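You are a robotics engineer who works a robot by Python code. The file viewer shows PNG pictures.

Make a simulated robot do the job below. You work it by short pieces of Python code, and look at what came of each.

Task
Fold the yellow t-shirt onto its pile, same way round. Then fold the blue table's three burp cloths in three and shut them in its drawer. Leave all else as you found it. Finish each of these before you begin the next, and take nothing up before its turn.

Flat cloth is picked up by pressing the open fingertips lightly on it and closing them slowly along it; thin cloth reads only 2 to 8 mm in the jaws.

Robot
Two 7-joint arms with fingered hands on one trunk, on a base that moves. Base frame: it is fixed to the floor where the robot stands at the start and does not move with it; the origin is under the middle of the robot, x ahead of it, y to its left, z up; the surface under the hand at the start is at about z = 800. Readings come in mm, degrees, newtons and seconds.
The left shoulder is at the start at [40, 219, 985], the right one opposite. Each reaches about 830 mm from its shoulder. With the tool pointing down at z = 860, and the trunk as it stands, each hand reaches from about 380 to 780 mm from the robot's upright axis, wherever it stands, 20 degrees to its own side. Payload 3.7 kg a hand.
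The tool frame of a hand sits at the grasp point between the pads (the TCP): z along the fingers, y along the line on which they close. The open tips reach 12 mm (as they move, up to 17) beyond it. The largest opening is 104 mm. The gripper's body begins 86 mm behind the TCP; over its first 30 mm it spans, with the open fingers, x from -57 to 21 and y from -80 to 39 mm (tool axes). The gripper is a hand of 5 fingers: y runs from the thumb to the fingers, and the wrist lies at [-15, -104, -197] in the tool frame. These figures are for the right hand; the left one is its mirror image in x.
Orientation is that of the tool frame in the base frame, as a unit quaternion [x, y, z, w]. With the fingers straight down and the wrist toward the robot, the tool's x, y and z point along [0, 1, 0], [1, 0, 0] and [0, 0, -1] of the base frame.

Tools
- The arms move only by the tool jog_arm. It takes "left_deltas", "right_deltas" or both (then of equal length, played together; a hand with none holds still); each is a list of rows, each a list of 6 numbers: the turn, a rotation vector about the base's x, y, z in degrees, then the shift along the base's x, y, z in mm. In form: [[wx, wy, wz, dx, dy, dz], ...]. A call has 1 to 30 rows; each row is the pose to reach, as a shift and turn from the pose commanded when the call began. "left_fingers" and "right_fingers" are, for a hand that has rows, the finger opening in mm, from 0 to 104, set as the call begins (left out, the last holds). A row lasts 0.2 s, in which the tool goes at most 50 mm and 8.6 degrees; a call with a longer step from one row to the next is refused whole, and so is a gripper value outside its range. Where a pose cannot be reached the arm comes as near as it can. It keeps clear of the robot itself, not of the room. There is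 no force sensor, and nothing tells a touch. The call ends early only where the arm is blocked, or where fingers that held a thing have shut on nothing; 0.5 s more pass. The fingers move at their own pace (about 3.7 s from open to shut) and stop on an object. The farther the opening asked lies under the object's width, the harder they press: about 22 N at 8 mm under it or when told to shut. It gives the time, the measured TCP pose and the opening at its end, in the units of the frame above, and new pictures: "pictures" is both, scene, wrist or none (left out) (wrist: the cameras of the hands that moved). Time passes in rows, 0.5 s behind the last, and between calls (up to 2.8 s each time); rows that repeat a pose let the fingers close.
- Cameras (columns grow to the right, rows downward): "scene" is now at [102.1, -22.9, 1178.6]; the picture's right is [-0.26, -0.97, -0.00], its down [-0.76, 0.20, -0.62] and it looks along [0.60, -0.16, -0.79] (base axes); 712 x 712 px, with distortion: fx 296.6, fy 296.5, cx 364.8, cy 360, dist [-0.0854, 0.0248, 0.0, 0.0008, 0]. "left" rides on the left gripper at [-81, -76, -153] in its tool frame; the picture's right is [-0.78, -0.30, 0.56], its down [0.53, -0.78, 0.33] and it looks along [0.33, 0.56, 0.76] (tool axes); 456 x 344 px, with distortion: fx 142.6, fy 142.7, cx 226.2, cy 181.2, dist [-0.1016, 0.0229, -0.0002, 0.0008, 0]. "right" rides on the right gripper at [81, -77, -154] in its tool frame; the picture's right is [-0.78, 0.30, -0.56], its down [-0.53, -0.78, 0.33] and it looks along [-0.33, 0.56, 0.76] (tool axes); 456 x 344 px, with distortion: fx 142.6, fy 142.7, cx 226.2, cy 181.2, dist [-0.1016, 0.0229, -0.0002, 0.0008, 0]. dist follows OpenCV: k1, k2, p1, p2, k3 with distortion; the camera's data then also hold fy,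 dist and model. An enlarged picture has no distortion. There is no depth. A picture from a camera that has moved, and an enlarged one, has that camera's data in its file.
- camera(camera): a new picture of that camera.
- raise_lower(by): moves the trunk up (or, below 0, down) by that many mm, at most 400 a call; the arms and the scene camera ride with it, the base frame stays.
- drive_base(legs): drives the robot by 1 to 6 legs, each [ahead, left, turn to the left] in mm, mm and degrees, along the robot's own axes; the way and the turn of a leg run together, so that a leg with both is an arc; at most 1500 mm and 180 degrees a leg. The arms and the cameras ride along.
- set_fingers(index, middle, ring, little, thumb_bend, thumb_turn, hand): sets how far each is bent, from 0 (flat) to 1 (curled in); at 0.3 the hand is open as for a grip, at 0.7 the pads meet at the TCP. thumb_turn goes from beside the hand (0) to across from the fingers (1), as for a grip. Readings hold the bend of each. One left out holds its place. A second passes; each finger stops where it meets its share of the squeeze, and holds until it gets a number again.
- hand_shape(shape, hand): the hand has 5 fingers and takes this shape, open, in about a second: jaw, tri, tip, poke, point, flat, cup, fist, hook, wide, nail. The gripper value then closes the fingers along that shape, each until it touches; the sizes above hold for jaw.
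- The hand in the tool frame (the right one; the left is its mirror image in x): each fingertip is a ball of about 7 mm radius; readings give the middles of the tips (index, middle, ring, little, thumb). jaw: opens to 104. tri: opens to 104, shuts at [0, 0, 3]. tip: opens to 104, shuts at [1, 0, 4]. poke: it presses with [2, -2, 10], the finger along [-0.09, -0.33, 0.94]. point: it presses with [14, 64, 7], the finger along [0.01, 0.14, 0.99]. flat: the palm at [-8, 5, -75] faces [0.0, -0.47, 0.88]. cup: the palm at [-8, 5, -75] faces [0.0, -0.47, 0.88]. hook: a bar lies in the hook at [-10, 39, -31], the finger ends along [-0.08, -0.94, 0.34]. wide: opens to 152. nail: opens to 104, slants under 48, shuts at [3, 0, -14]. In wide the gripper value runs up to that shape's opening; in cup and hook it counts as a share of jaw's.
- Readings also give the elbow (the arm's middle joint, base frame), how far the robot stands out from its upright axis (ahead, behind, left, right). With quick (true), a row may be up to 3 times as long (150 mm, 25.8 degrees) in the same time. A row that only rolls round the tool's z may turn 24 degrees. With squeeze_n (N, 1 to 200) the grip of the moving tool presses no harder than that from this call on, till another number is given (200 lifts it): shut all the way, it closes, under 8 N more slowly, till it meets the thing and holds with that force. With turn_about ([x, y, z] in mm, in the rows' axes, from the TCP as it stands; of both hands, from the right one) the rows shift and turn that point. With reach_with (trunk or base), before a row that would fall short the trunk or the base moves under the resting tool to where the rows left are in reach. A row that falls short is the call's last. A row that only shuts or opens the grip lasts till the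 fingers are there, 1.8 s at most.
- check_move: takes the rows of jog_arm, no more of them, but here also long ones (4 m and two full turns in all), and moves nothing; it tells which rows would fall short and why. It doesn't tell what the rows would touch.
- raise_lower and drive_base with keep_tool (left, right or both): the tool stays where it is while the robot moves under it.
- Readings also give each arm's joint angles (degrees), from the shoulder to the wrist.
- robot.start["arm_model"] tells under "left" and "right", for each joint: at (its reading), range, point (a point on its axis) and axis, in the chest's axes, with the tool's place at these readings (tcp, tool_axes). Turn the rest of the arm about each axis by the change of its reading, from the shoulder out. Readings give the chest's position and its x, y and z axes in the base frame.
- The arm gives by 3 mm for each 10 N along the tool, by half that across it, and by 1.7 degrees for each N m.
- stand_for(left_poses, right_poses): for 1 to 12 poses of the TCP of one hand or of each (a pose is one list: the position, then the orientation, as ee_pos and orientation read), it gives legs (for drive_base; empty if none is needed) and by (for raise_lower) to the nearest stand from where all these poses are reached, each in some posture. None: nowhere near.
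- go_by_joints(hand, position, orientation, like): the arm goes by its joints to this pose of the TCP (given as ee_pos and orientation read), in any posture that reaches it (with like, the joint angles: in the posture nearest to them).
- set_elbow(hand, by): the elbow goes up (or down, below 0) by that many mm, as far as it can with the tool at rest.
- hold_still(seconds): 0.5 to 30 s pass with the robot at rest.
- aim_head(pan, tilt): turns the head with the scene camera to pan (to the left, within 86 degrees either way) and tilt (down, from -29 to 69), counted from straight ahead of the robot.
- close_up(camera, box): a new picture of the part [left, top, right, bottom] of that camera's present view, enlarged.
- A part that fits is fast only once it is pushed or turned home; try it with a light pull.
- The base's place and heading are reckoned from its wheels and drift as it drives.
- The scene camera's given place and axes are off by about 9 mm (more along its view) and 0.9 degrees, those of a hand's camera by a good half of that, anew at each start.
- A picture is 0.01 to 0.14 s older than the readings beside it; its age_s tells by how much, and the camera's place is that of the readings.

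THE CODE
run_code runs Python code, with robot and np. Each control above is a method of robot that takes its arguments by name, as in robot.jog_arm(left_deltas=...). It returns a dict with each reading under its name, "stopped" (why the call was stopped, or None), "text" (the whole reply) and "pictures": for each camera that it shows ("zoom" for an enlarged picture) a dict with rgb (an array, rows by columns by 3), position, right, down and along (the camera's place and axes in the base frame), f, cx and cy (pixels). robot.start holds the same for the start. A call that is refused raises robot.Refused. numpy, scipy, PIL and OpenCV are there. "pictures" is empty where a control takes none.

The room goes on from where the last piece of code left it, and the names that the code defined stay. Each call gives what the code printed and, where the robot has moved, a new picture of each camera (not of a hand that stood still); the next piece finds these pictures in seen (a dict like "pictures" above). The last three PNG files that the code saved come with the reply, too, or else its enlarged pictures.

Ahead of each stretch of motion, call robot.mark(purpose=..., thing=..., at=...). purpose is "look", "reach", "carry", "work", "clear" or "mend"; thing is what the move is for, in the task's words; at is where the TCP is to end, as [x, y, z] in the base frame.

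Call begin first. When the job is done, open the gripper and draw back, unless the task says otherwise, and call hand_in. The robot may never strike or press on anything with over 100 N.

Request:
begin()

```text
The code runs in /workdir/runs/start0.
time_s: 0.0
left_ee_pos: [580.3, 108.7, 838.0]
left_orientation: [0.705, 0.709, -0.004, -0.002]
left_grip_width: 103.7
left_shape: jaw
left_bend: [0.3, 0.3, 0.3, 0.3, 0.3, 0.97]
left_fingertips: [[-5.9, 56.9, 2.6], [10.3, 58.2, 4.4], [28.2, 60.4, -0.1], [42.9, 57.2, -19.9], [0.4, -58.9, 2.1]]
left_joint angles: [70.5, 24.0, -51.5, 93.1, 40.7, -97.1, 48.3]
left_elbow: [322.9, 334.0, 896.9]
right_ee_pos: [475.7, -350.7, 853.5]
right_orientation: [0.708, 0.706, 0.0, -0.004]
right_grip_width: 103.7
right_shape: jaw
right_bend: [0.3, 0.3, 0.3, 0.3, 0.3, 0.97]
right_fingertips: [[5.5, 58.1, 2.3], [-11.4, 59.5, 3.6], [-28.2, 58.2, 0.3], [-43.3, 57.7, -18.4], [-0.2, -58.6, 2.5]]
right_joint angles: [53.6, 68.7, -32.1, 113.7, -114.2, 86.0, -146.2]
right_elbow: [151.0, -510.9, 924.0]
trunk travel left (down, up): [-222.0, 250.0]
robot x, y, heading: [0.6, 3.4, 0.1]
stands out: [660.0, 430.0, 410.0, 590.0]
chest position: [1.6, -1.3, 984.2]
chest axes: [[1.0, 0.0, -0.0015], [0.0, 1.0, 0.0012], [0.0015, -0.0012, 1.0]]
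head pan, tilt: [-14.9, 51.9]
at 0 s; pictures: scene, right, left
```

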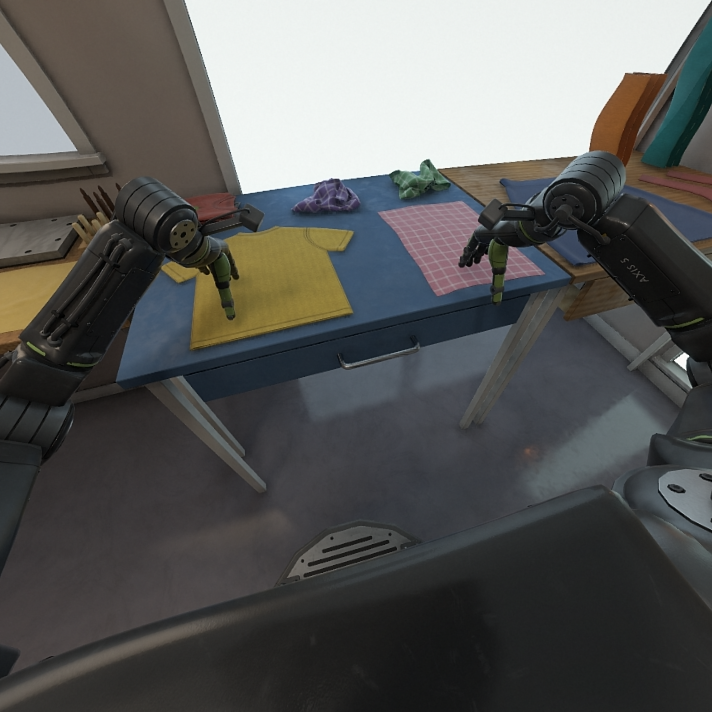

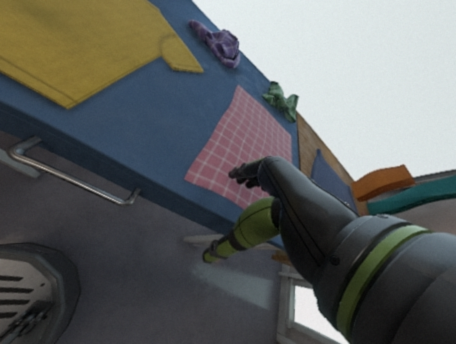

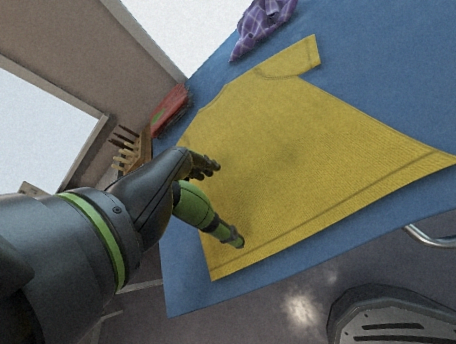

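```python
import numpy as np, cv2
from PIL import Image
print(robot.start.keys())
for k,v in robot.start['pictures'].items():
    print(k,{a:b for a,b in v.items() if a!='rgb'})
print(robot.start['arm_model'])
for i,b in enumerate([[100,130,380,410],[320,120,600,400],[0,130,260,390]]):
    r=robot.close_up(camera='scene',box=b)
    print(r['text'])
    z=r['pictures']['zoom']
    print({a:b for a,b in z.items() if a!='rgb'}, z['rgb'].shape)
    Image.fromarray(z['rgb']).save(f'z{i}.png')
```

```text
dict_keys(['stopped', 'text', 'time_s', 'left_ee_pos', 'left_orientation', 'left_grip_width', 'left_shape', 'left_bend', 'left_fingertips', 'left_joint angles', 'left_elbow', 'right_ee_pos', 'right_orientation', 'right_grip_width', 'right_shape', 'right_bend', 'right_fingertips', 'right_joint angles', 'right_elbow', 'trunk travel left (down, up)', 'robot x, y, heading', 'stands out', 'chest position', 'chest axes', 'head pan, tilt', 'pictures', 'arm_model'])
scene {'position': array([ 102.1,  -22.9, 1178.6]), 'right': array([-2.579e-01, -9.662e-01, -8.000e-04]), 'down': array([-0.7607,  0.2036, -0.6163]), 'along': array([ 0.5956, -0.1584, -0.7875]), 'f': 296.6, 'cx': 364.8, 'cy': 360.0, 'fy': 296.5, 'dist': array([-0.0854,  0.0248,  0.    ,  0.0008,  0.    ]), 'model': 'radial', 'age_s': 0.088}
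right {'position': array([ 399.7, -269.6, 1008.6]), 'right': array([ 0.2966, -0.7797,  0.5514]), 'down': array([-0.7796, -0.5313, -0.3317]), 'along': array([ 0.5516, -0.3316, -0.7654]), 'f': 142.6, 'cx': 226.2, 'cy': 181.2, 'fy': 142.7, 'dist': array([-0.1016,  0.0229, -0.0002,  0.0008,  0.    ]), 'model': 'radial', 'age_s': 0.095}
left {'position': array([506.2,  28. , 992.6]), 'right': array([-0.296 , -0.7803, -0.5509]), 'down': array([-0.7829,  0.5286, -0.3281]), 'along': array([ 0.5472,  0.3342, -0.7674]), 'f': 142.6, 'cx': 226.2, 'cy': 181.2, 'fy': 142.7, 'dist': array([-0.1016,  0.0229, -0.0002,  0.0008,  0.    ]), 'model': 'radial', 'age_s': 0.088}
{'left': {'at': [70.48, 23.95, -51.52, 93.12, 40.68, -97.12, 48.33], 'range': [[-66.0, 170.0], [-23.0, 147.0], [-147.0, 147.0], [2.0, 144.0], [-164.0, 164.0], [-115.0, 115.0], [-172.0, 172.0]], 'point': [[38.5, 151.8, 0.5], [38.5, 220.3, 0.4], [120.5, 258.9, -28.6], [322.0, 334.7, -86.6], [382.8, 273.1, -45.5], [474.2, 126.5, 53.6], [507.0, 126.4, 9.5]], 'axis': [[0.0, -1.0, 0.0012], [0.3326, 0.0011, 0.9431], [-0.8619, -0.4056, 0.3045], [-0.0222, -0.5697, -0.8216], [-0.459, 0.7359, -0.4978], [-0.5957, -0.6706, -0.442], [-0.5972, 0.0018, 0.8021]], 'slides': [False, False, False, False, False, False, False], 'tcp': [577.5, 110.9, -144.1], 'tool_axes': [[-0.0051, 1.0, -0.0061], [1.0, 0.0051, -0.0058], [-0.0058, -0.0061, -1.0]]}, 'right': {'at': [53.6, 68.69, -32.05, 113.66, -114.23, 85.97, -146.2], 'range': [[-66.0, 170.0], [-23.0, 147.0], [-147.0, 147.0], [2.0, 144.0], [-164.0, 164.0], [-115.0, 115.0], [-172.0, 172.0]], 'point': [[38.5, -149.4, 0.8], [38.5, -217.9, 0.9], [66.4, -306.6, -19.5], [149.4, -509.7, -59.2], [228.2, -473.5, -18.5], [369.0, -363.8, 69.7], [402.1, -363.8, 25.8]], 'axis': [[0.0, -1.0, 0.0012], [-0.5922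, -0.001, -0.8058], [0.2929, -0.9319, -0.2141], [-0.322, -0.307, 0.8956], [0.7071, 0.551, 0.4431], [-0.442, 0.8336, -0.3313], [0.6003, 0.0004, -0.7998]], 'slides': [False, False, False, False, False, False, False], 'tcp': [473.2, -348.6, -127.6], 'tool_axes': [[0.0036, 1.0, 0.0032], [1.0, -0.0036, -0.0019], [-0.0019, 0.0032, -1.0]]}}
2.35 times; it has an f, cx and cy of its own
{'position': array([ 102.1,  -22.9, 1178.6]), 'right': array([-2.579e-01, -9.662e-01, -8.000e-04]), 'down': array([-0.7607,  0.2036, -0.6163]), 'along': array([ 0.5956, -0.1584, -0.7875]), 'f': 698.3, 'cx': 674.8, 'cy': 586.0, 'age_s': 0.088} (712, 712, 3)
2.37 times; it has an f, cx and cy of its own
{'position': array([ 102.1,  -22.9, 1178.6]), 'right': array([-2.579e-01, -9.662e-01, -8.000e-04]), 'down': array([-0.7607,  0.2036, -0.6163]), 'along': array([ 0.5956, -0.1584, -0.7875]), 'f': 703.1, 'cx': 112.6, 'cy': 612.3, 'age_s': 0.088} (712, 712, 3)
2.46 times; it has an f, cx and cy of its own
{'position': array([ 102.1,  -22.9, 1178.6]), 'right': array([-2.579e-01, -9.662e-01, -8.000e-04]), 'down': array([-0.7607,  0.2036, -0.6163]), 'along': array([ 0.5956, -0.1584, -0.7875]), 'f': 730.8, 'cx': 973.2, 'cy': 621.6, 'age_s': 0.088} (712, 712, 3)
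at 0 s; pictures: z0.png, z1.png, z2.png
```

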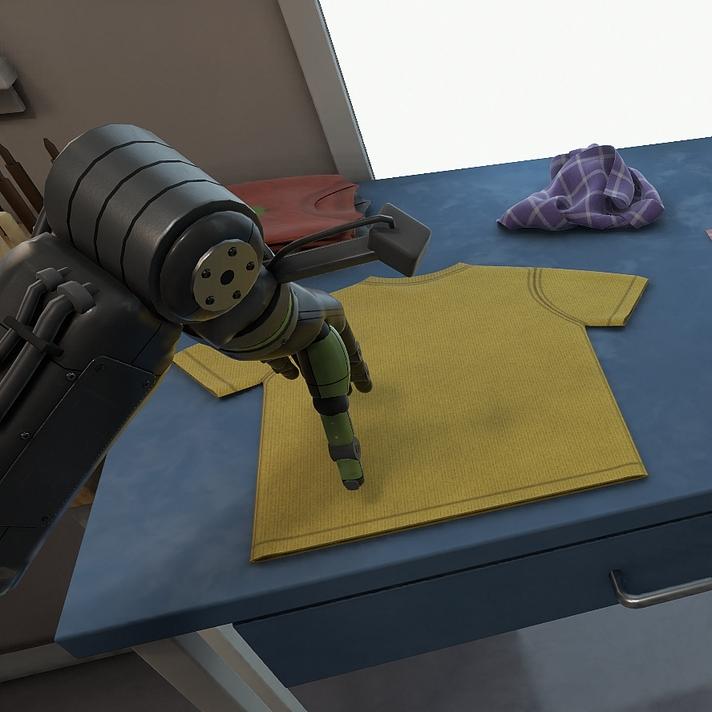

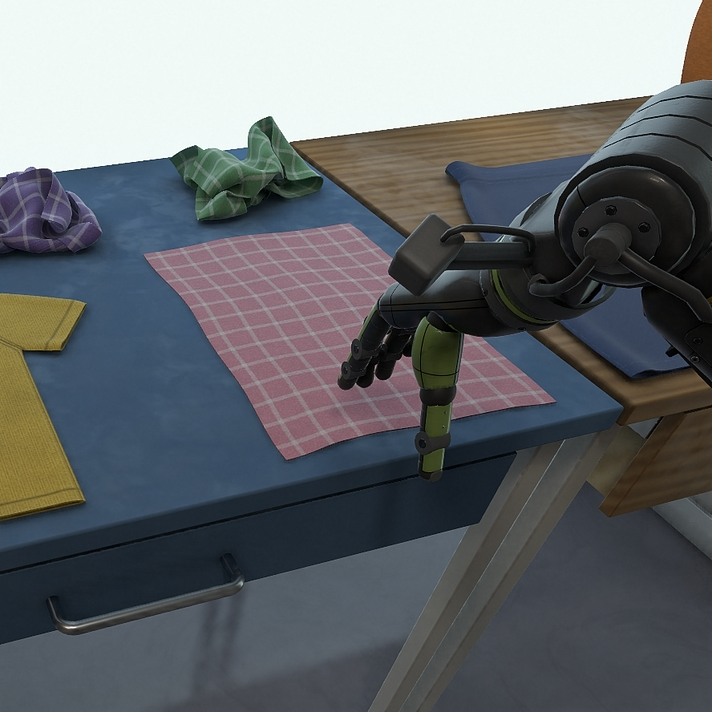

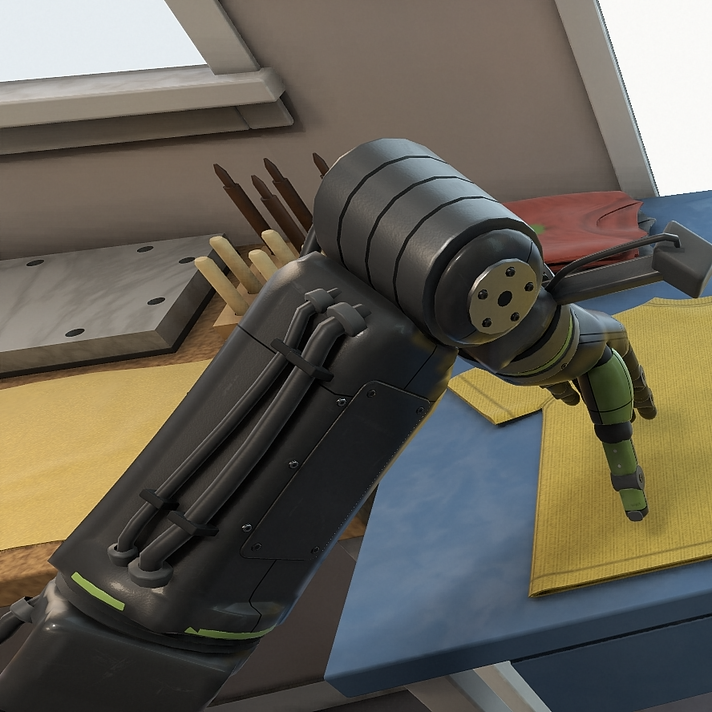

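```python
def undist(p,uv):
    uv=np.array(uv,float).reshape(-1,1,2)
    K=np.array([[p['f'],0,p['cx']],[0,p.get('fy',p['f']),p['cy']],[0,0,1]])
    d=p.get('dist',None)
    if d is None: 
        return np.stack([(uv[:,0,0]-p['cx'])/p['f'],(uv[:,0,1]-p['cy'])/p.get('fy',p['f'])],1)
    return cv2.undistortPointsIter(uv,K,np.array(d,float),None,None,(cv2.TERM_CRITERIA_COUNT|cv2.TERM_CRITERIA_EPS,100,1e-9))[:,0,:]
def ray(p,uv):
    n=undist(p,uv)
    d=n[:,:1]*p['right']+n[:,1:]*p['down']+p['along']
    return d/np.linalg.norm(d,axis=1,keepdims=True)
def onz(p,uv,z=800):
    d=ray(p,uv); t=(z-p['position'][2])/d[:,2]
    return p['position']+d*t[:,None]
def proj(p,P):
    P=np.array(P,float).reshape(-1,3)-p['position']
    x=P@p['right'];y=P@p['down'];z=P@p['along']
    a=x/z;b=y/z
    d=p.get('dist',None)
    if d is not None:
        r2=a*a+b*b;k=1+d[0]*r2+d[1]*r2*r2+d[4]*r2**3
        a,b=a*k+2*d[2]*a*b+d[3]*(r2+2*a*a), b*k+d[2]*(r2+2*b*b)+2*d[3]*a*b
    return np.stack([a*p['f']+p['cx'],b*p.get('fy',p['f'])+p['cy']],1)
def tri(obs):
    A=np.zeros((3,3));b=np.zeros(3);L=[]
    for p,uv in obs:
        d=ray(p,[uv])[0];M=np.eye(3)-np.outer(d,d);A+=M;b+=M@p['position'];L.append((M,p['position']))
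    X=np.linalg.solve(A,b)
    return X,[round(float(np.linalg.norm(M@(X-o))),1) for M,o in L]
def ortho(p,x0,x1,y0,y1,z=800,s=1.0,grid=50,name=None):
    # top view: up = +x, left = +y
    H=int((x1-x0)*s);W=int((y1-y0)*s)
    xs=x1-(np.arange(H)+.5)/s; ys=y1-(np.arange(W)+.5)/s
    X,Y=np.meshgrid(xs,ys,indexing='ij')
    P=np.stack([X,Y,np.full_like(X,z)],-1).reshape(-1,3)
    uv=proj(p,P).reshape(H,W,2).astype(np.float32)
    Q=P-p['position'];zz=(Q@p['along']); rr=np.linalg.norm(Q,axis=1)
    bad=(zz/rr<0.33).reshape(H,W)
    im=cv2.remap(p['rgb'],uv[...,0],uv[...,1],cv2.INTER_CUBIC)
    im[bad]=0
    im=np.ascontiguousarray(im)
    if grid:
        ov=im.copy()
        for x in range(int(np.ceil(x0/grid))*grid,int(x1)+1,grid):
            r=int((x1-x)*s);cv2.line(ov,(0,r),(W,r),(255,255,255),1)
        for y in range(int(np.ceil(y0/grid))*grid,int(y1)+1,grid):
            c=int((y1-y)*s);cv2.line(ov,(c,0),(c,H),(255,255,255),1)
        im=cv2.addWeighted(im,.75,ov,.25,0)
        for x in range(int(np.ceil(x0/grid))*grid,int(x1)+1,grid):
            r=int((x1-x)*s);cv2.putText(im,str(x),(2,r-2),0,.4,(255,80,80),1)
        for y in range(int(np.ceil(y0/grid))*grid,int(y1)+1,grid):
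            c=int((y1-y)*s);cv2.putText(im,str(y),(c+2,12),0,.4,(255,80,80),1)
    if name: Image.fromarray(im).save(name)
    return im
def zoom(cam,box,name=None):
    z=robot.close_up(camera=cam,box=box)['pictures']['zoom']
    if name: Image.fromarray(z['rgb']).save(name)
    return z
np.set_printoptions(precision=1,suppress=True)
S0=robot.start['pictures']
za=zoom('scene',[165,165,275,275],'a.png')
zb=zoom('left',[125,60,225,160],'b.png')
ortho(S0['scene'],400,1050,-600,450,800,1.0,name='c.png')
```

```text
at 0 s; pictures: a.png, b.png, c.png
```

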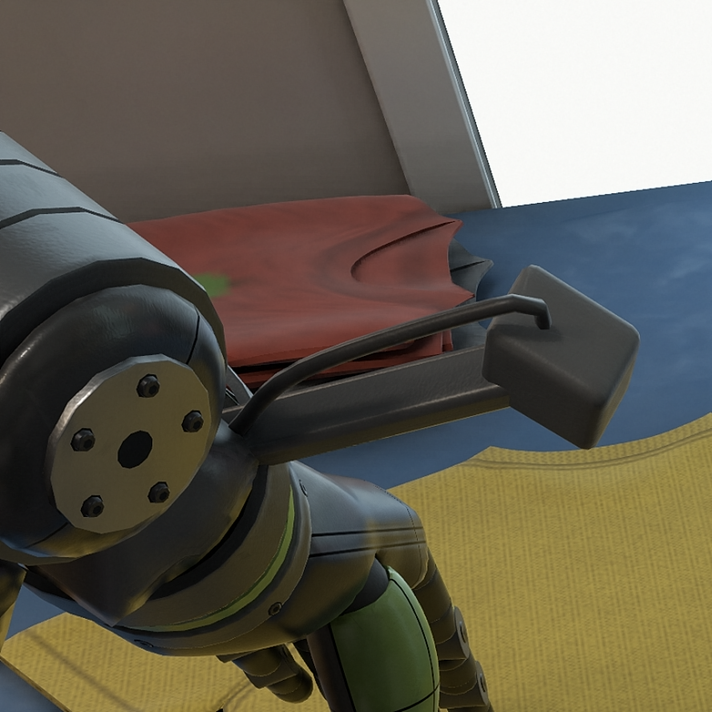

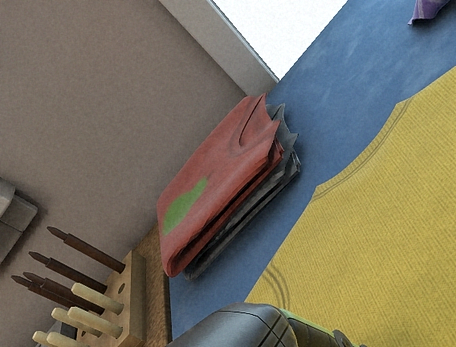

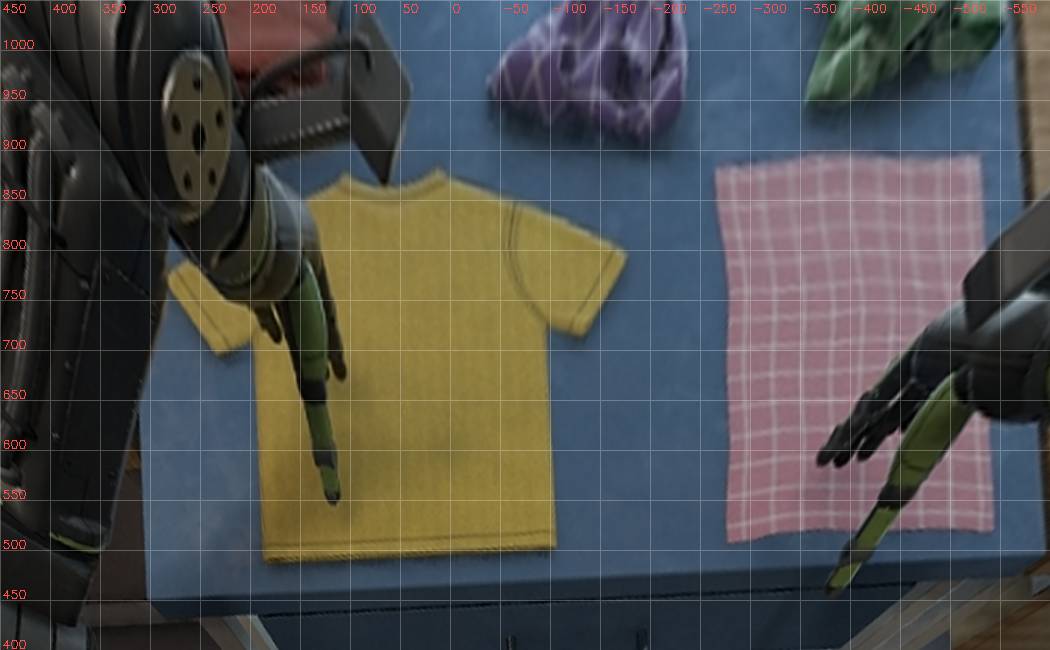

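```python
zl=zoom('left',[150,0,456,300],'a.png')
zr=zoom('right',[0,0,310,260],'b.png')
zs=zoom('scene',[300,270,460,430],'c.png')
for z in (zl,zr,zs): print(z['rgb'].shape,z['f'],z['cx'],z['cy'])
```

```text
(347, 456, 3) 148.0 142.8 211.4
(347, 456, 3) 170.5 321.0 243.7
(712, 712, 3) 1300.3 288.0 400.9
at 0 s; pictures: a.png, b.png, c.png
```

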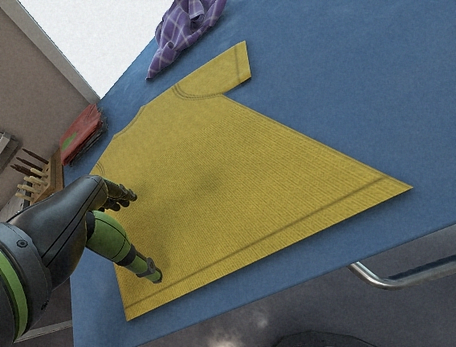

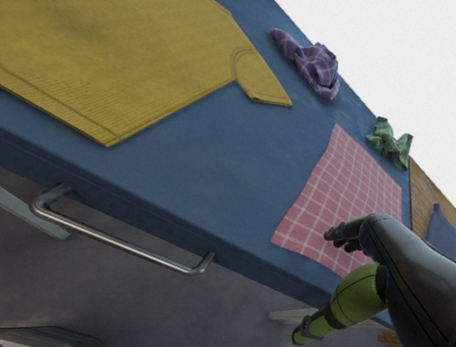

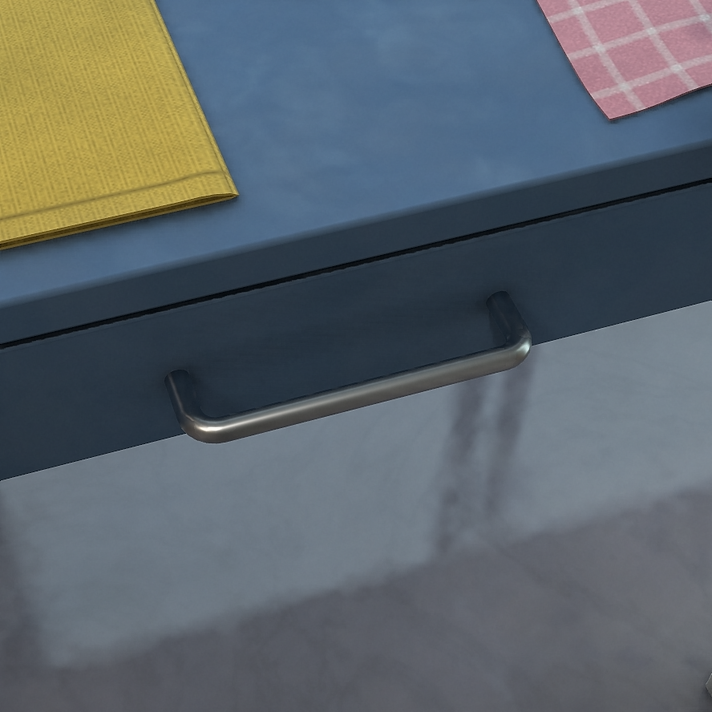

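```python
z0=zoom('scene',[100,130,380,410]); z1=zoom('scene',[320,120,600,400])
print('hemR',tri([(zs,(238,194)),(zl,(413,187)),(zr,(108,146))]))
print('hemR l-r',tri([(zl,(413,187)),(zr,(108,146))]))
print('hemL',tri([(z0,(251,560)),(zl,(127,320))]))
print('sleeveR tip',tri([(z0,(648,278)),(zl,(245,40)),(zr,(292,106))]))
print('sleeveR low',tri([(z0,(623,325)),(zl,(250,77)),(zr,(251,100))]))
print('pink nl',tri([(zs,(609,119)),(zr,(271,241))]))
print('pink fl',tri([(z1,(144,254)),(zr,(336,123))]))
print('handle L root',tri([(zs,(177,377)),(zr,(66,188))]))
print('handle R root',tri([(zs,(497,299)),(zr,(210,256))]))
print('handle L bend',tri([(zs,(205,431)),(zr,(37,207))]))
print('handle R bend',tri([(zs,(521,351)),(zr,(197,272))]))
print('pile near right',tri([(za,(453,333)),(zb,(280,150))]))
print('pile collar near pt',tri([(za,(474,295)),(zb,(280,121))]))
print('pile collar far pt',tri([(za,(463,221)),(zb,(264,94))]))
print('pile collar apex',tri([(za,(353,270)),(zb,(239,143))]))
print('pile far right',tri([(za,(412,196)),(zb,(247,96))]))
for z in (820,830,840):
    print(z,onz(zb,[(280,150),(280,121),(264,94),(247,96),(159,200),(166,277)],z))
print(onz(zb,[(187,280),(302,168),(278,83)],800))
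print('table', onz(z0,[(55,640),(712,490),(374,180),(712,138)],800), onz(z1,[(622,408),(290,141)],800))
```

```text
hemR (array([ 514.7, -108.3,  789.5]), [2.4, 7.7, 6.8])
hemR l-r (array([ 515.4, -107. ,  790.8]), [7.1, 7.1])
hemL (array([506.2, 197.4, 786.5]), [4.2, 4.2])
sleeveR tip (array([ 826.7, -183.9,  787.4]), [5.2, 7.0, 2.1])
sleeveR low (array([ 741. , -135.6,  788. ]), [5.2, 7.1, 3.4])
pink nl (array([ 518.7, -290.4,  784.3]), [3.5, 3.5])
pink fl (array([ 920.3, -280.2,  783.2]), [3.0, 3.0])
handle L root (array([472.4, -71.1, 720.1]), [2.6, 2.6])
handle R root (array([ 480. , -231.2,  717.9]), [5.0, 5.0])
handle L bend (array([440.6, -75.9, 720.9]), [0.9, 0.9])
handle R bend (array([ 451.9, -231.6,  713.1]), [3.2, 3.2])
pile near right (array([773.5,  85.9, 890.9]), [1.0, 1.0])
pile collar near pt (array([784.9,  76.8, 897.2]), [0.4, 0.4])
pile collar far pt (array([887.7,  88.4, 881.9]), [1.3, 1.3])
pile collar apex (array([894.4, 132.7, 868.6]), [3.0, 3.0])
pile far right (array([944. , 110.8, 872.8]), [0.7, 0.7])
820 [[ 963.3  125.7  820. ]
 [1011.6  115.7  820. ]
 [1098.8  123.8  820. ]
 [1138.5  146.6  820. ]
 [1134.9  323.1  820. ]
 [ 952.8  307.3  820. ]]
830 [[ 936.8  120.   830. ]
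 [ 982.3  110.6  830. ]
 [1064.5  118.2  830. ]
 [1101.9  139.7  830. ]
 [1098.5  306.   830. ]
 [ 927.   291.2  830. ]]
840 [[ 910.4  114.4  840. ]
 [ 953.   105.5  840. ]
 [1030.1  112.7  840. ]
 [1065.3  132.8  840. ]
 [1062.   288.9  840. ]
 [ 901.1  275.   840. ]]
[[ 958.7  300.4  800. ]
 [ 950.1  119.7  800. ]
 [1155.7  111.6  800. ]]
table [[ 449.5  301.5  800. ]
 [ 471.9 -151.   800. ]
 [1116.5  100.2  800. ]
 [1135.  -351.6  800. ]] [[ 493.6 -593.3  800. ]
 [1153.7 -567.3  800. ]]
at 0 s; pictures: 010_zoom.png, 011_zoom.png
```

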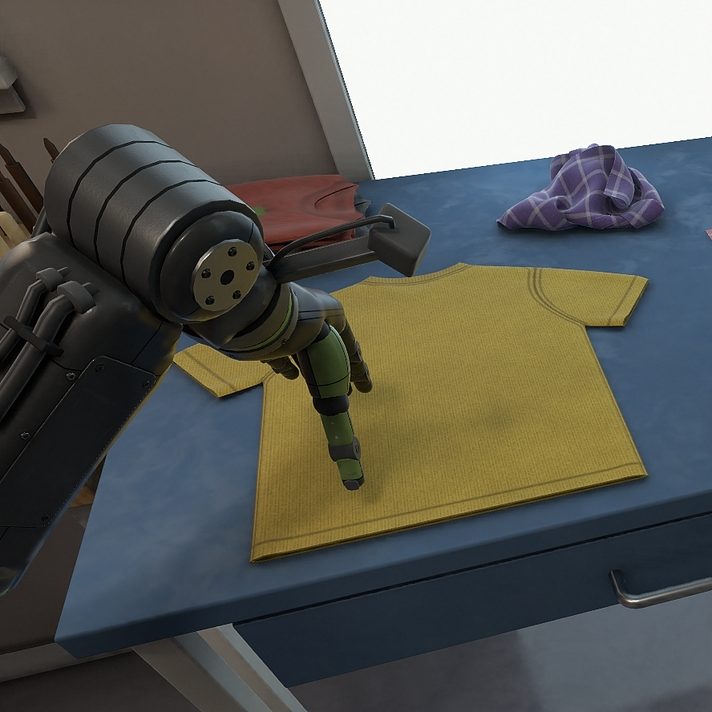

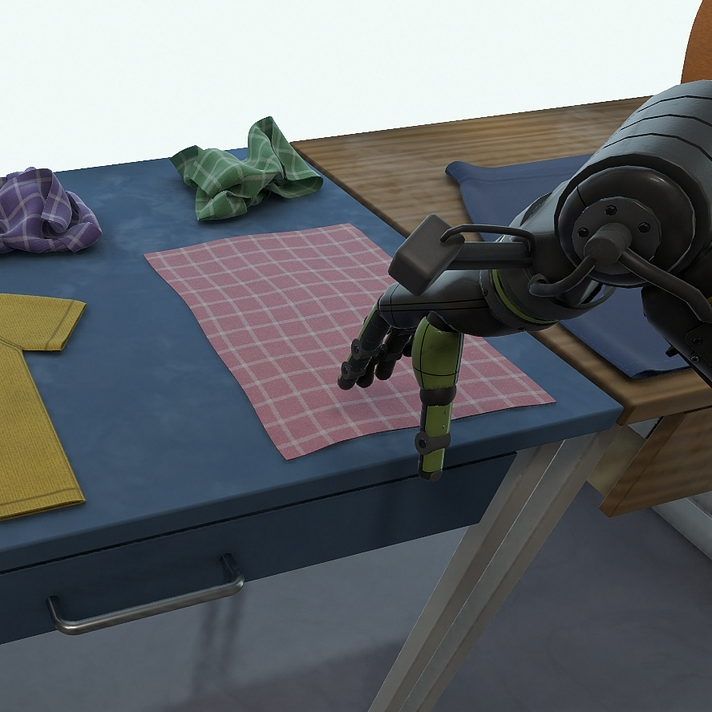

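```python
from scipy.spatial.transform import Rotation as Rot
def tips(st,h):
    R=Rot.from_quat(st[h+'_orientation']).as_matrix()
    return np.array(st[h+'_ee_pos'])+np.array(st[h+'_fingertips'])@R.T
def draw(z,P,name,rad=7,col=(255,0,0)):
    im=z['rgb'].copy()
    for Q in np.array(P).reshape(-1,3):
        uv=proj(z,Q)[0]; d=(Q-z['position'])@z['along']
        cv2.circle(im,(int(round(uv[0])),int(round(uv[1]))),max(2,int(z['f']*rad/d)),col,1)
    if name: Image.fromarray(im).save(name)
    return im
st0=robot.start
zL=zoom('scene',[180,235,290,345]); zR=zoom('scene',[430,215,540,325])
draw(zL,tips(st0,'left'),'a.png'); draw(zR,tips(st0,'right'),'b.png')
zl2=zoom('left',[160,140,290,260]); zr2=zoom('right',[180,150,300,270])
i1=draw(zl2,tips(st0,'left'),None); i2=draw(zr2,tips(st0,'right'),None)
Image.fromarray(cv2.resize(np.hstack([i1,i2]),None,fx=1.5,fy=1.5)).save('c.png')
print(proj(zL,tips(st0,'left')),proj(zR,tips(st0,'right')),zL['f'])
print(proj(zl2,tips(st0,'left')),proj(zr2,tips(st0,'right')),zl2['f'],zr2['f'],i1.shape)
```

```text
[[351.4 263.6]
 [300.8 274.4]
 [236.5 267.5]
 [158.6 225.9]
 [322.9 504.3]] [[239.3 312.4]
 [284.5 306. ]
 [337.6 291.4]
 [401.7 231.4]
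 [455.1 543.7]] 1784.6
[[212.8  97.2]
 [192.5 112.2]
 [163.8 123.2]
 [121.1 130.4]
 [278.8 325.5]] [[208.1  66.6]
 [229.3  81.7]
 [253.5  96.9]
 [295.3 101.3]
 [141.5 290.9]] 393.8 389.8 (347, 456, 3)
at 0 s; pictures: a.png, b.png, c.png
```

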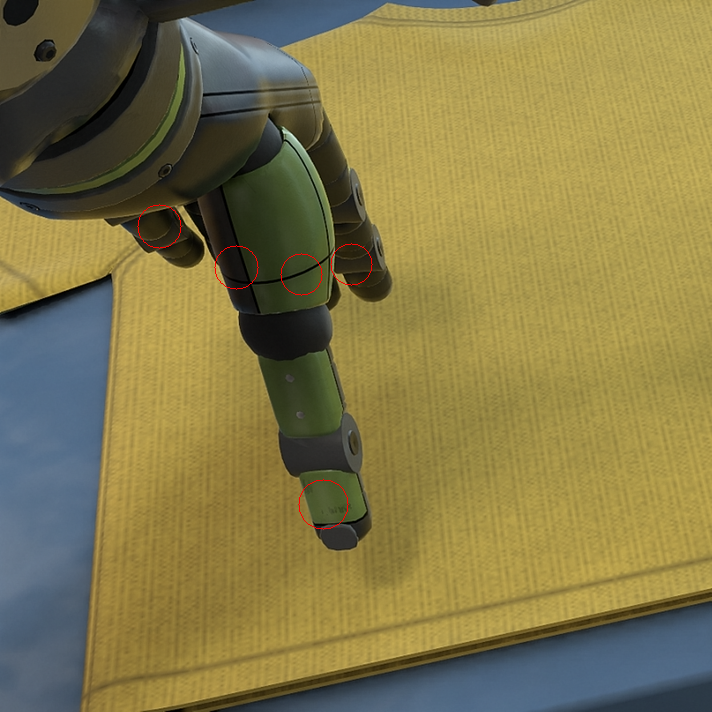

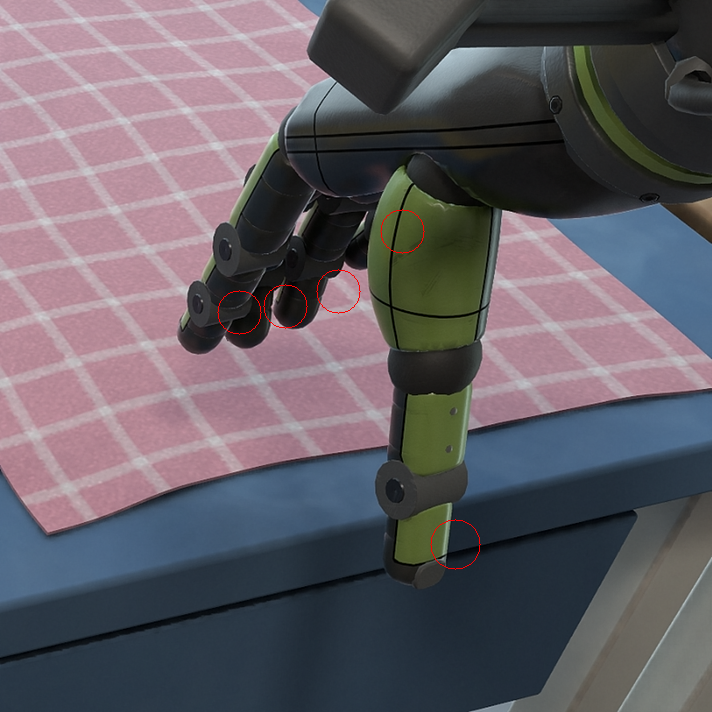

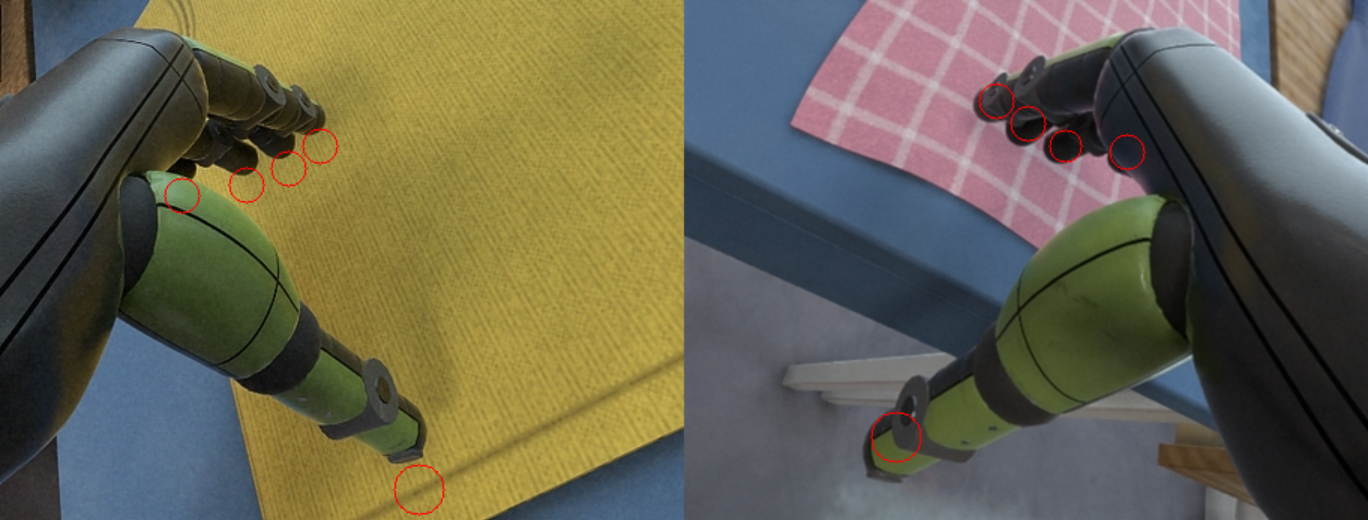

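```python
def zoom_at(cam,base,P,half=None):
    uv=proj(base,P)[0]; H,W=base['rgb'].shape[:2]
    hw=half or W/12; hh=hw*H/W
    u=np.clip(uv[0],hw,W-hw); v=np.clip(uv[1],hh,H-hh)
    return zoom(cam,[u-hw,v-hh,u+hw,v+hh])
def sheet(items,name,size=200,up=1.5,cols=4):
    # items: (label, pic, P) ; returns crops' origins
    T=[];org=[]
    for lab,z,P in items:
        uv=proj(z,P)[0]; u0=int(round(uv[0]-size/2)); v0=int(round(uv[1]-size/2))
        M=np.float32([[up,0,-u0*up],[0,up,-v0*up]])
        c=cv2.warpAffine(z['rgb'],M,(int(size*up),int(size*up)),flags=cv2.INTER_CUBIC)
        cv2.putText(c,lab,(3,14),0,.5,(255,255,255),1); cv2.rectangle(c,(0,0),(c.shape[1]-1,c.shape[0]-1),(0,0,0),1)
        T.append(c);org.append((u0,v0))
    while len(T)%cols: T.append(np.zeros_like(T[0]))
    Image.fromarray(np.vstack([np.hstack(T[i:i+cols]) for i in range(0,len(T),cols)])).save(name)
    def pick(i,u,v):
        n=int(size*up); return (items[i][1],((u-(i%cols)*n)/up+org[i][0],(v-(i//cols)*n)/up+org[i][1]))
    return pick
pts={'hemR':[514.7,-108.3,789.5],'hemL':[506,197,787],'slRt':[826.7,-183.9,787.4],'slRl':[741,-135.6,788],'neckR':[900,10,790],'neckL':[895,108,790],'pinkNL':[518.7,-290.4,784.3],'pinkFL':[920,-280,783],'tabNL':[460,312,787],'pinkFR':[920,-545,785]}
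vis={'scene':['hemR','hemL','slRt','slRl','neckR','neckL','pinkNL','pinkFL','tabNL','pinkFR'],'left':['hemR','hemL','slRt','slRl','neckR','neckL','tabNL'],'right':['hemR','slRt','slRl','neckR','pinkNL','pinkFL','pinkFR']}
picks={}
for (c,L),n in zip(vis.items(),'abc'):
    it=[(k,zoom_at(c,S0[c],pts[k]),pts[k]) for k in L]
    picks[c]=sheet(it,n+'.png',size=150,up=2)
```

```text
at 0 s; pictures: a.png, b.png, c.png
```

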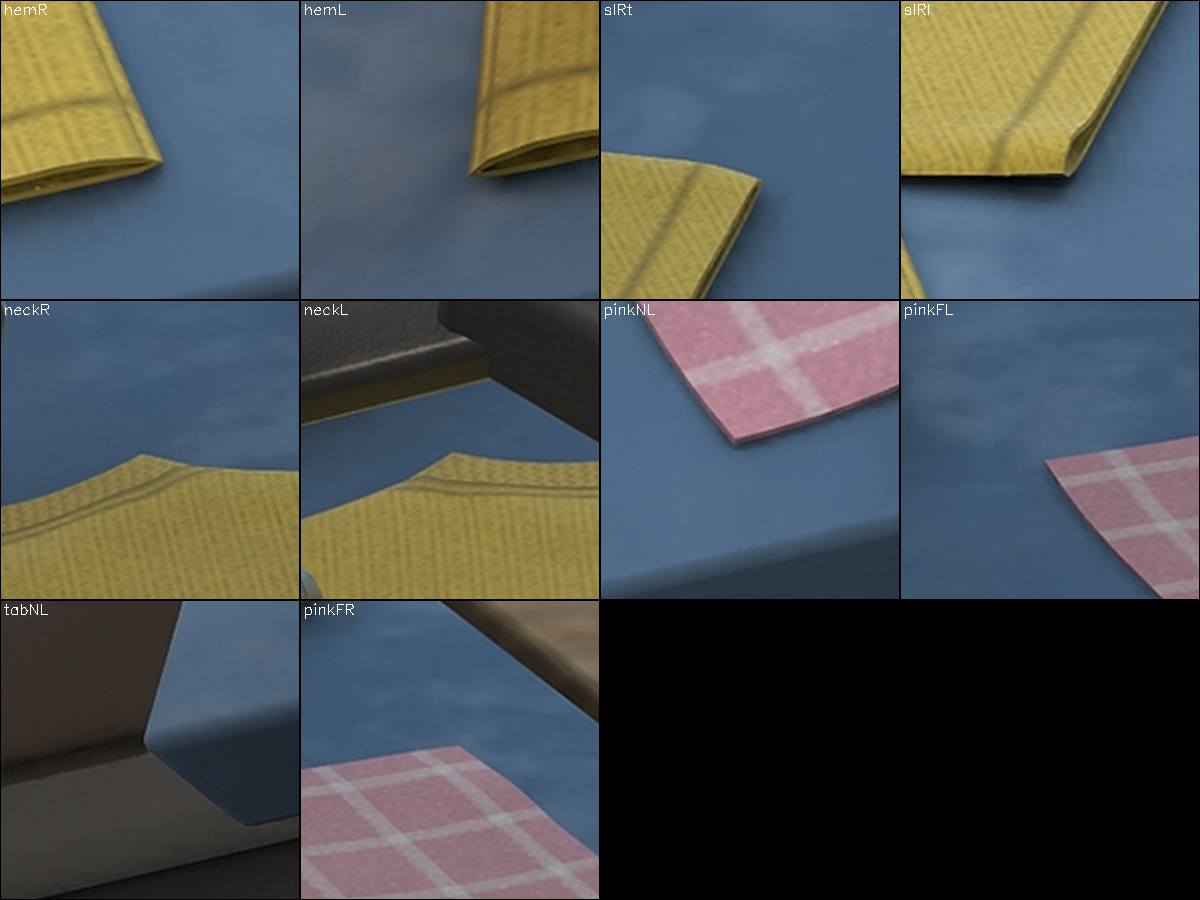

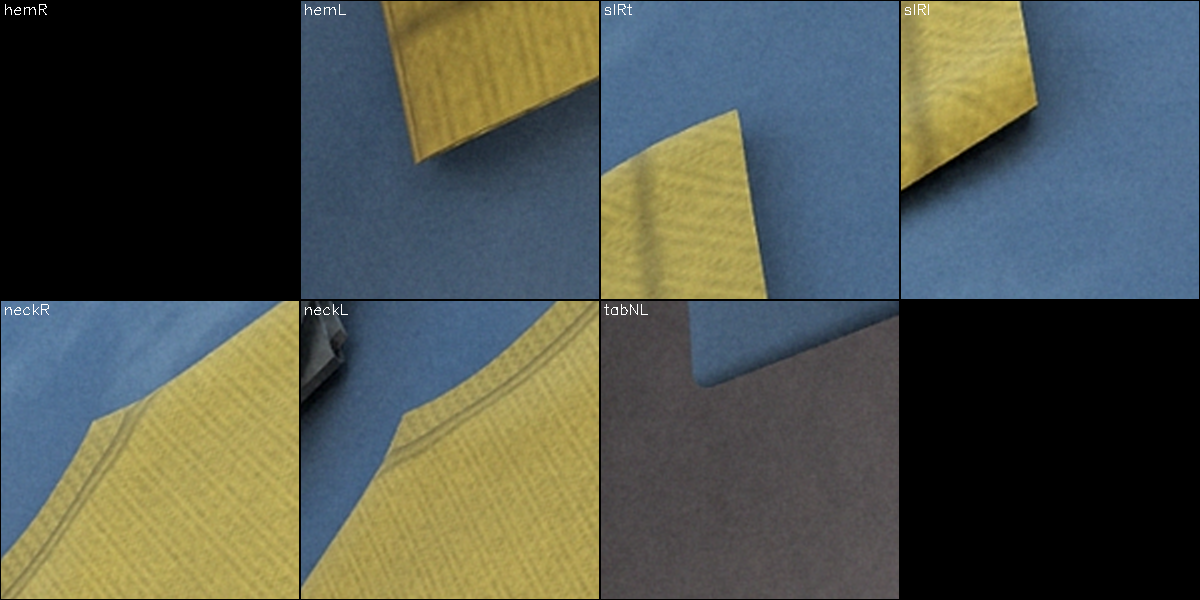

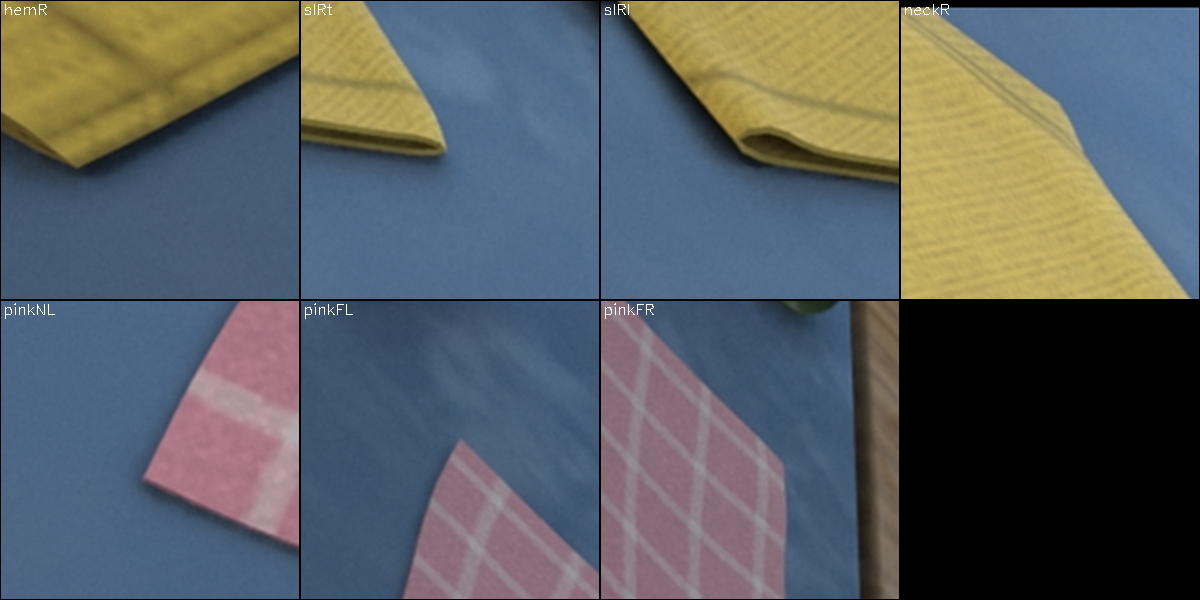

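```python
from scipy.optimize import least_squares
OB=[] # (cam, pic, uv, name)
ps,pl,pr=picks['scene'],picks['left'],picks['right']
for i,(k,uv) in enumerate([('hemR',(162,161)),('hemL',(471,174)),('slRt',(761,180)),('slRl',(1068,175)),('neckR',(141,454)),('neckL',(452,453)),('pinkNL',(735,441)),('pinkFL',(1045,460)),('tabNL',(146,738)),('pinkFR',(460,746))]):
    OB.append(('scene',)+ps(i,*uv)+(k,))
for i,(k,uv) in enumerate([(None,None),('hemL',(416,163)),('slRt',(737,110)),('slRl',(1038,104)),('neckR',(93,421)),('neckL',(403,415)),('tabNL',(697,386))]):
    if k: OB.append(('left',)+pl(i,*uv)+(k,))
OB.append(('left',zl,(413,187),'hemR'))
for i,(k,uv) in enumerate([('hemR',(77,167)),('slRt',(446,151)),('slRl',(739,148)),('neckR',(1059,102)),('pinkNL',(144,478)),('pinkFL',(461,439)),('pinkFR',(783,463))]):
    OB.append(('right',)+pr(i,*uv)+(k,))
TIP=[] # cam,pic,uv,hand,P,poseid
tl,tr=tips(st0,'left'),tips(st0,'right')
for j,uv in [(4,(343,523)),(0,(369,279)),(3,(182,245))]: TIP.append(('scene',zL,uv,'left',tl[j],0))
for j,uv in [(0,(201,331)),(1,(248,326)),(2,(297,306)),(4,(414,562))]: TIP.append(('scene',zR,uv,'right',tr[j],0))
for j,uv in [(0,(309,118)),(1,(277,141)),(2,(240,157)),(4,(403,438))]: TIP.append(('left',zl2,np.array(uv)/1.5,'left',tl[j],0))
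for j,uv in [(0,(992,104)),(1,(1022,126)),(2,(1061,146)),(4,(889,456))]: TIP.append(('right',zr2,(np.array(uv)-[684,0])/1.5,'right',tr[j],0))
def corr(p,e,off=np.zeros(3)):
    A=np.stack([p['right'],p['down'],p['along']],1)
    A2=A@Rot.from_rotvec(np.radians(e[3:])).as_matrix()
    q=dict(p);q['position']=p['position']+A@e[:3]+off;q['right'],q['down'],q['along']=A2.T
    return q
names=list(pts)
hz={'hemR':4,'hemL':4,'slRt':4,'slRl':4,'neckR':4,'neckL':4,'pinkNL':2,'pinkFL':2,'pinkFR':2,'tabNL':-2}
ci={'scene':0,'left':1,'right':2}
def res(x):
    E=x[:18].reshape(3,6);O={'left':x[18:21],'right':x[21:24],'scene':np.zeros(3)};zt=x[24];P=x[25:].reshape(-1,3)
    r=[E[0]/[5,5,8,.6,.6,.6],E[1]/[3.5,3.5,5,.5,.5,.5],E[2]/[3.5,3.5,5,.5,.5,.5],x[18:24]/2.2]
    for c,p,uv,k in OB:
        q=corr(p,E[ci[c]],O[c]); r.append((proj(q,P[names.index(k)])[0]-uv)/p['f']*1000/2.0)
    for c,p,uv,h,Q,_ in TIP:
        q=corr(p,E[ci[c]],O[c]); d=np.linalg.norm(Q-q['position']); r.append((proj(q,Q+O[h])[0]-uv)/p['f']*d/1.3)
    r.append(np.array([(P[i,2]-zt-hz[k])/1.5 for i,k in enumerate(names)]))
    return np.concatenate(r)
x0=np.concatenate([np.zeros(24),[790],np.array([pts[k] for k in names],float).ravel()])
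sol=least_squares(res,x0,loss='soft_l1');x=sol.x
cov=np.linalg.inv(sol.jac.T@sol.jac)
print(np.round(x[:18].reshape(3,6),2).tolist(),x[18:24],'table',x[24],np.sqrt(cov[24,24]))
for k,P in zip(names,x[25:].reshape(-1,3)): print(k,P)
print(sol.fun)
CE={c:x[6*i:6*i+6].copy() for c,i in ci.items()}
```

```text
[[1.22, -0.42, -3.78, 0.3, -0.06, 0.09], [3.16, 10.58, -7.64, 0.1, 0.23, 0.25], [0.24, -1.97, 3.92, -0.07, 0.48, -0.19]] [-0.6 -4.3 -0.4  0.9  9.7  0. ] table 796.2368728405129 2.7086680662585434
hemR [ 506.3 -108.9  799.2]
hemL [492.4 188.4 800. ]
slRt [ 802.8 -182.   800.1]
slRl [ 721.4 -136.   800.4]
neckR [895.2  10.8 799.9]
neckL [888.6 105.7 800.2]
pinkNL [ 511.3 -282.9  798.7]
pinkFL [ 898.8 -273.2  798.1]
tabNL [458.3 309.1 795.7]
pinkFR [ 908.7 -541.1  798.2]
[ 0.2 -0.1 -0.5  0.5 -0.1  0.1  0.9  3.  -1.5  0.2  0.5  0.5  0.1 -0.6
  0.8 -0.1  1.  -0.4 -0.3 -2.  -0.2  0.4  4.4  0.  -0.3  0.6 -0.1 -0.2
  0.2  0.1 -0.4 -0.   0.1 -0.4  0.1 -0.1 -0.3  0.4  0.1  0.   0.3  0.9
 -0.2  0.2  0.1  0.   0.   0.1  0.2  0.2 -0.3 -0.4 -0.   0.1 -0.2 -0.2
  0.  -0.1 -0.  -0.1  0.1 -0.2  0.3 -0.2 -0.5  0.3  0.1  0.  -0.  -0.1
  0.2  0.   0.2 -1.1  0.3  0.3 -0.5 -0.5  0.3 -0.3 -0.2 -0.7  0.9  0.8
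 -0.4 -0.4  0.1  0.7  0.9  0.6 -0.5  0.8 -0.2 -0.4 -0.2  0.   0.5  0.3
 -0.2  1.3 -0.3 -1.2 -0.7 -0.1 -0.1  0.1 -0.2 -0.   0.3 -0.1  1.   0. ]
at 0 s; pictures: none, as the robot has not moved
```

```python
OFF={'left':x[18:21].copy(),'right':x[21:24].copy(),'scene':np.zeros(3)}
def C(c,p): return corr(p,CE[c],OFF[c])
ZT=796
zp=zoom('left',[135,70,211,128]); zp2=zoom('left',[135,95,211,153])
Image.fromarray(cv2.resize(np.hstack([zp['rgb'],zp2['rgb']]),None,fx=1.6,fy=1.6,interpolation=cv2.INTER_CUBIC)).save('a.png')
a_=C('scene',za);b_=C('left',zb)
print('pile near right',tri([(a_,(453,333)),(b_,(280,150))]))
print('pile collar near pt',tri([(a_,(474,295)),(b_,(280,121))]))
print('pile collar far pt',tri([(a_,(463,221)),(b_,(264,94))]))
print('pile collar apex',tri([(a_,(353,270)),(b_,(239,143))]))
print('pile far right',tri([(a_,(412,196)),(b_,(247,96))]))
ortho(C('left',zb),850,1200,50,400,828,2,name='b.png')
ortho(C('scene',z0),430,950,-230,340,801,1.6,name='c.png')
print('table', onz(C('scene',z0),[(55,640),(712,490),(374,180),(712,138)],ZT), onz(C('scene',z1),[(622,408),(290,141)],ZT))
s_=C('scene',zs);r_=C('right',zr)
print('handle L root',tri([(s_,(177,377)),(r_,(66,188))]))
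print('handle R root',tri([(s_,(497,299)),(r_,(210,256))]))
print('handle L bend',tri([(s_,(205,431)),(r_,(37,207))]))
print('handle R bend',tri([(s_,(521,351)),(r_,(197,272))]))
for z in (0,100,200,300): print(z,onz(C('scene',S0['scene']),[(355,521),(266,490),(465,427)],z))
print(tri([(C('scene',S0['scene']),(362,521)),(C('left',S0['left']),(372,284))]))
```

```text
pile near right (array([925.7, 112.3, 830.2]), [2.6, 2.6])
pile collar near pt (array([967. , 103.3, 829.7]), [0.4, 0.4])
pile collar far pt (array([1048.4,  109.6,  829.8]), [1.1, 1.1])
pile collar apex (array([1009.8,  157.2,  829.1]), [0.0, 0.0])
pile far right (array([1093.2,  133.8,  827.2]), [0.5, 0.5])
table [[ 458.1  308.8  796. ]
 [ 480.8 -154.9  796. ]
 [1151.5  103.4  796. ]
 [1170.2 -364.   796. ]] [[ 502.8 -608.   796. ]
 [1189.5 -587.1  796. ]]
handle L root (array([474.8, -71.2, 724.7]), [1.1, 1.1])
handle R root (array([ 479.8, -228.1,  727.3]), [1.7, 1.7])
handle L bend (array([443.7, -75.8, 724.8]), [1.0, 1.0])
handle R bend (array([ 453. , -228.8,  721.1]), [0.4, 0.4])
0 [[ 295.9  -35.9    0. ]
 [ 486.5  269.9    0. ]
 [ 530.7 -587.3    0. ]]
100 [[ 279.3  -34.9  100. ]
 [ 453.8  245.1  100. ]
 [ 494.3 -539.6  100. ]]
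200 [[ 262.7  -33.8  200. ]
 [ 421.1  220.3  200. ]
 [ 457.8 -491.9  200. ]]
300 [[ 246.1  -32.8  300. ]
 [ 388.4  195.4  300. ]
 [ 421.3 -444.2  300. ]]
(array([268.4, -50.6, 126.2]), [5.9, 5.9])
at 0 s; pictures: a.png, b.png, c.png
```

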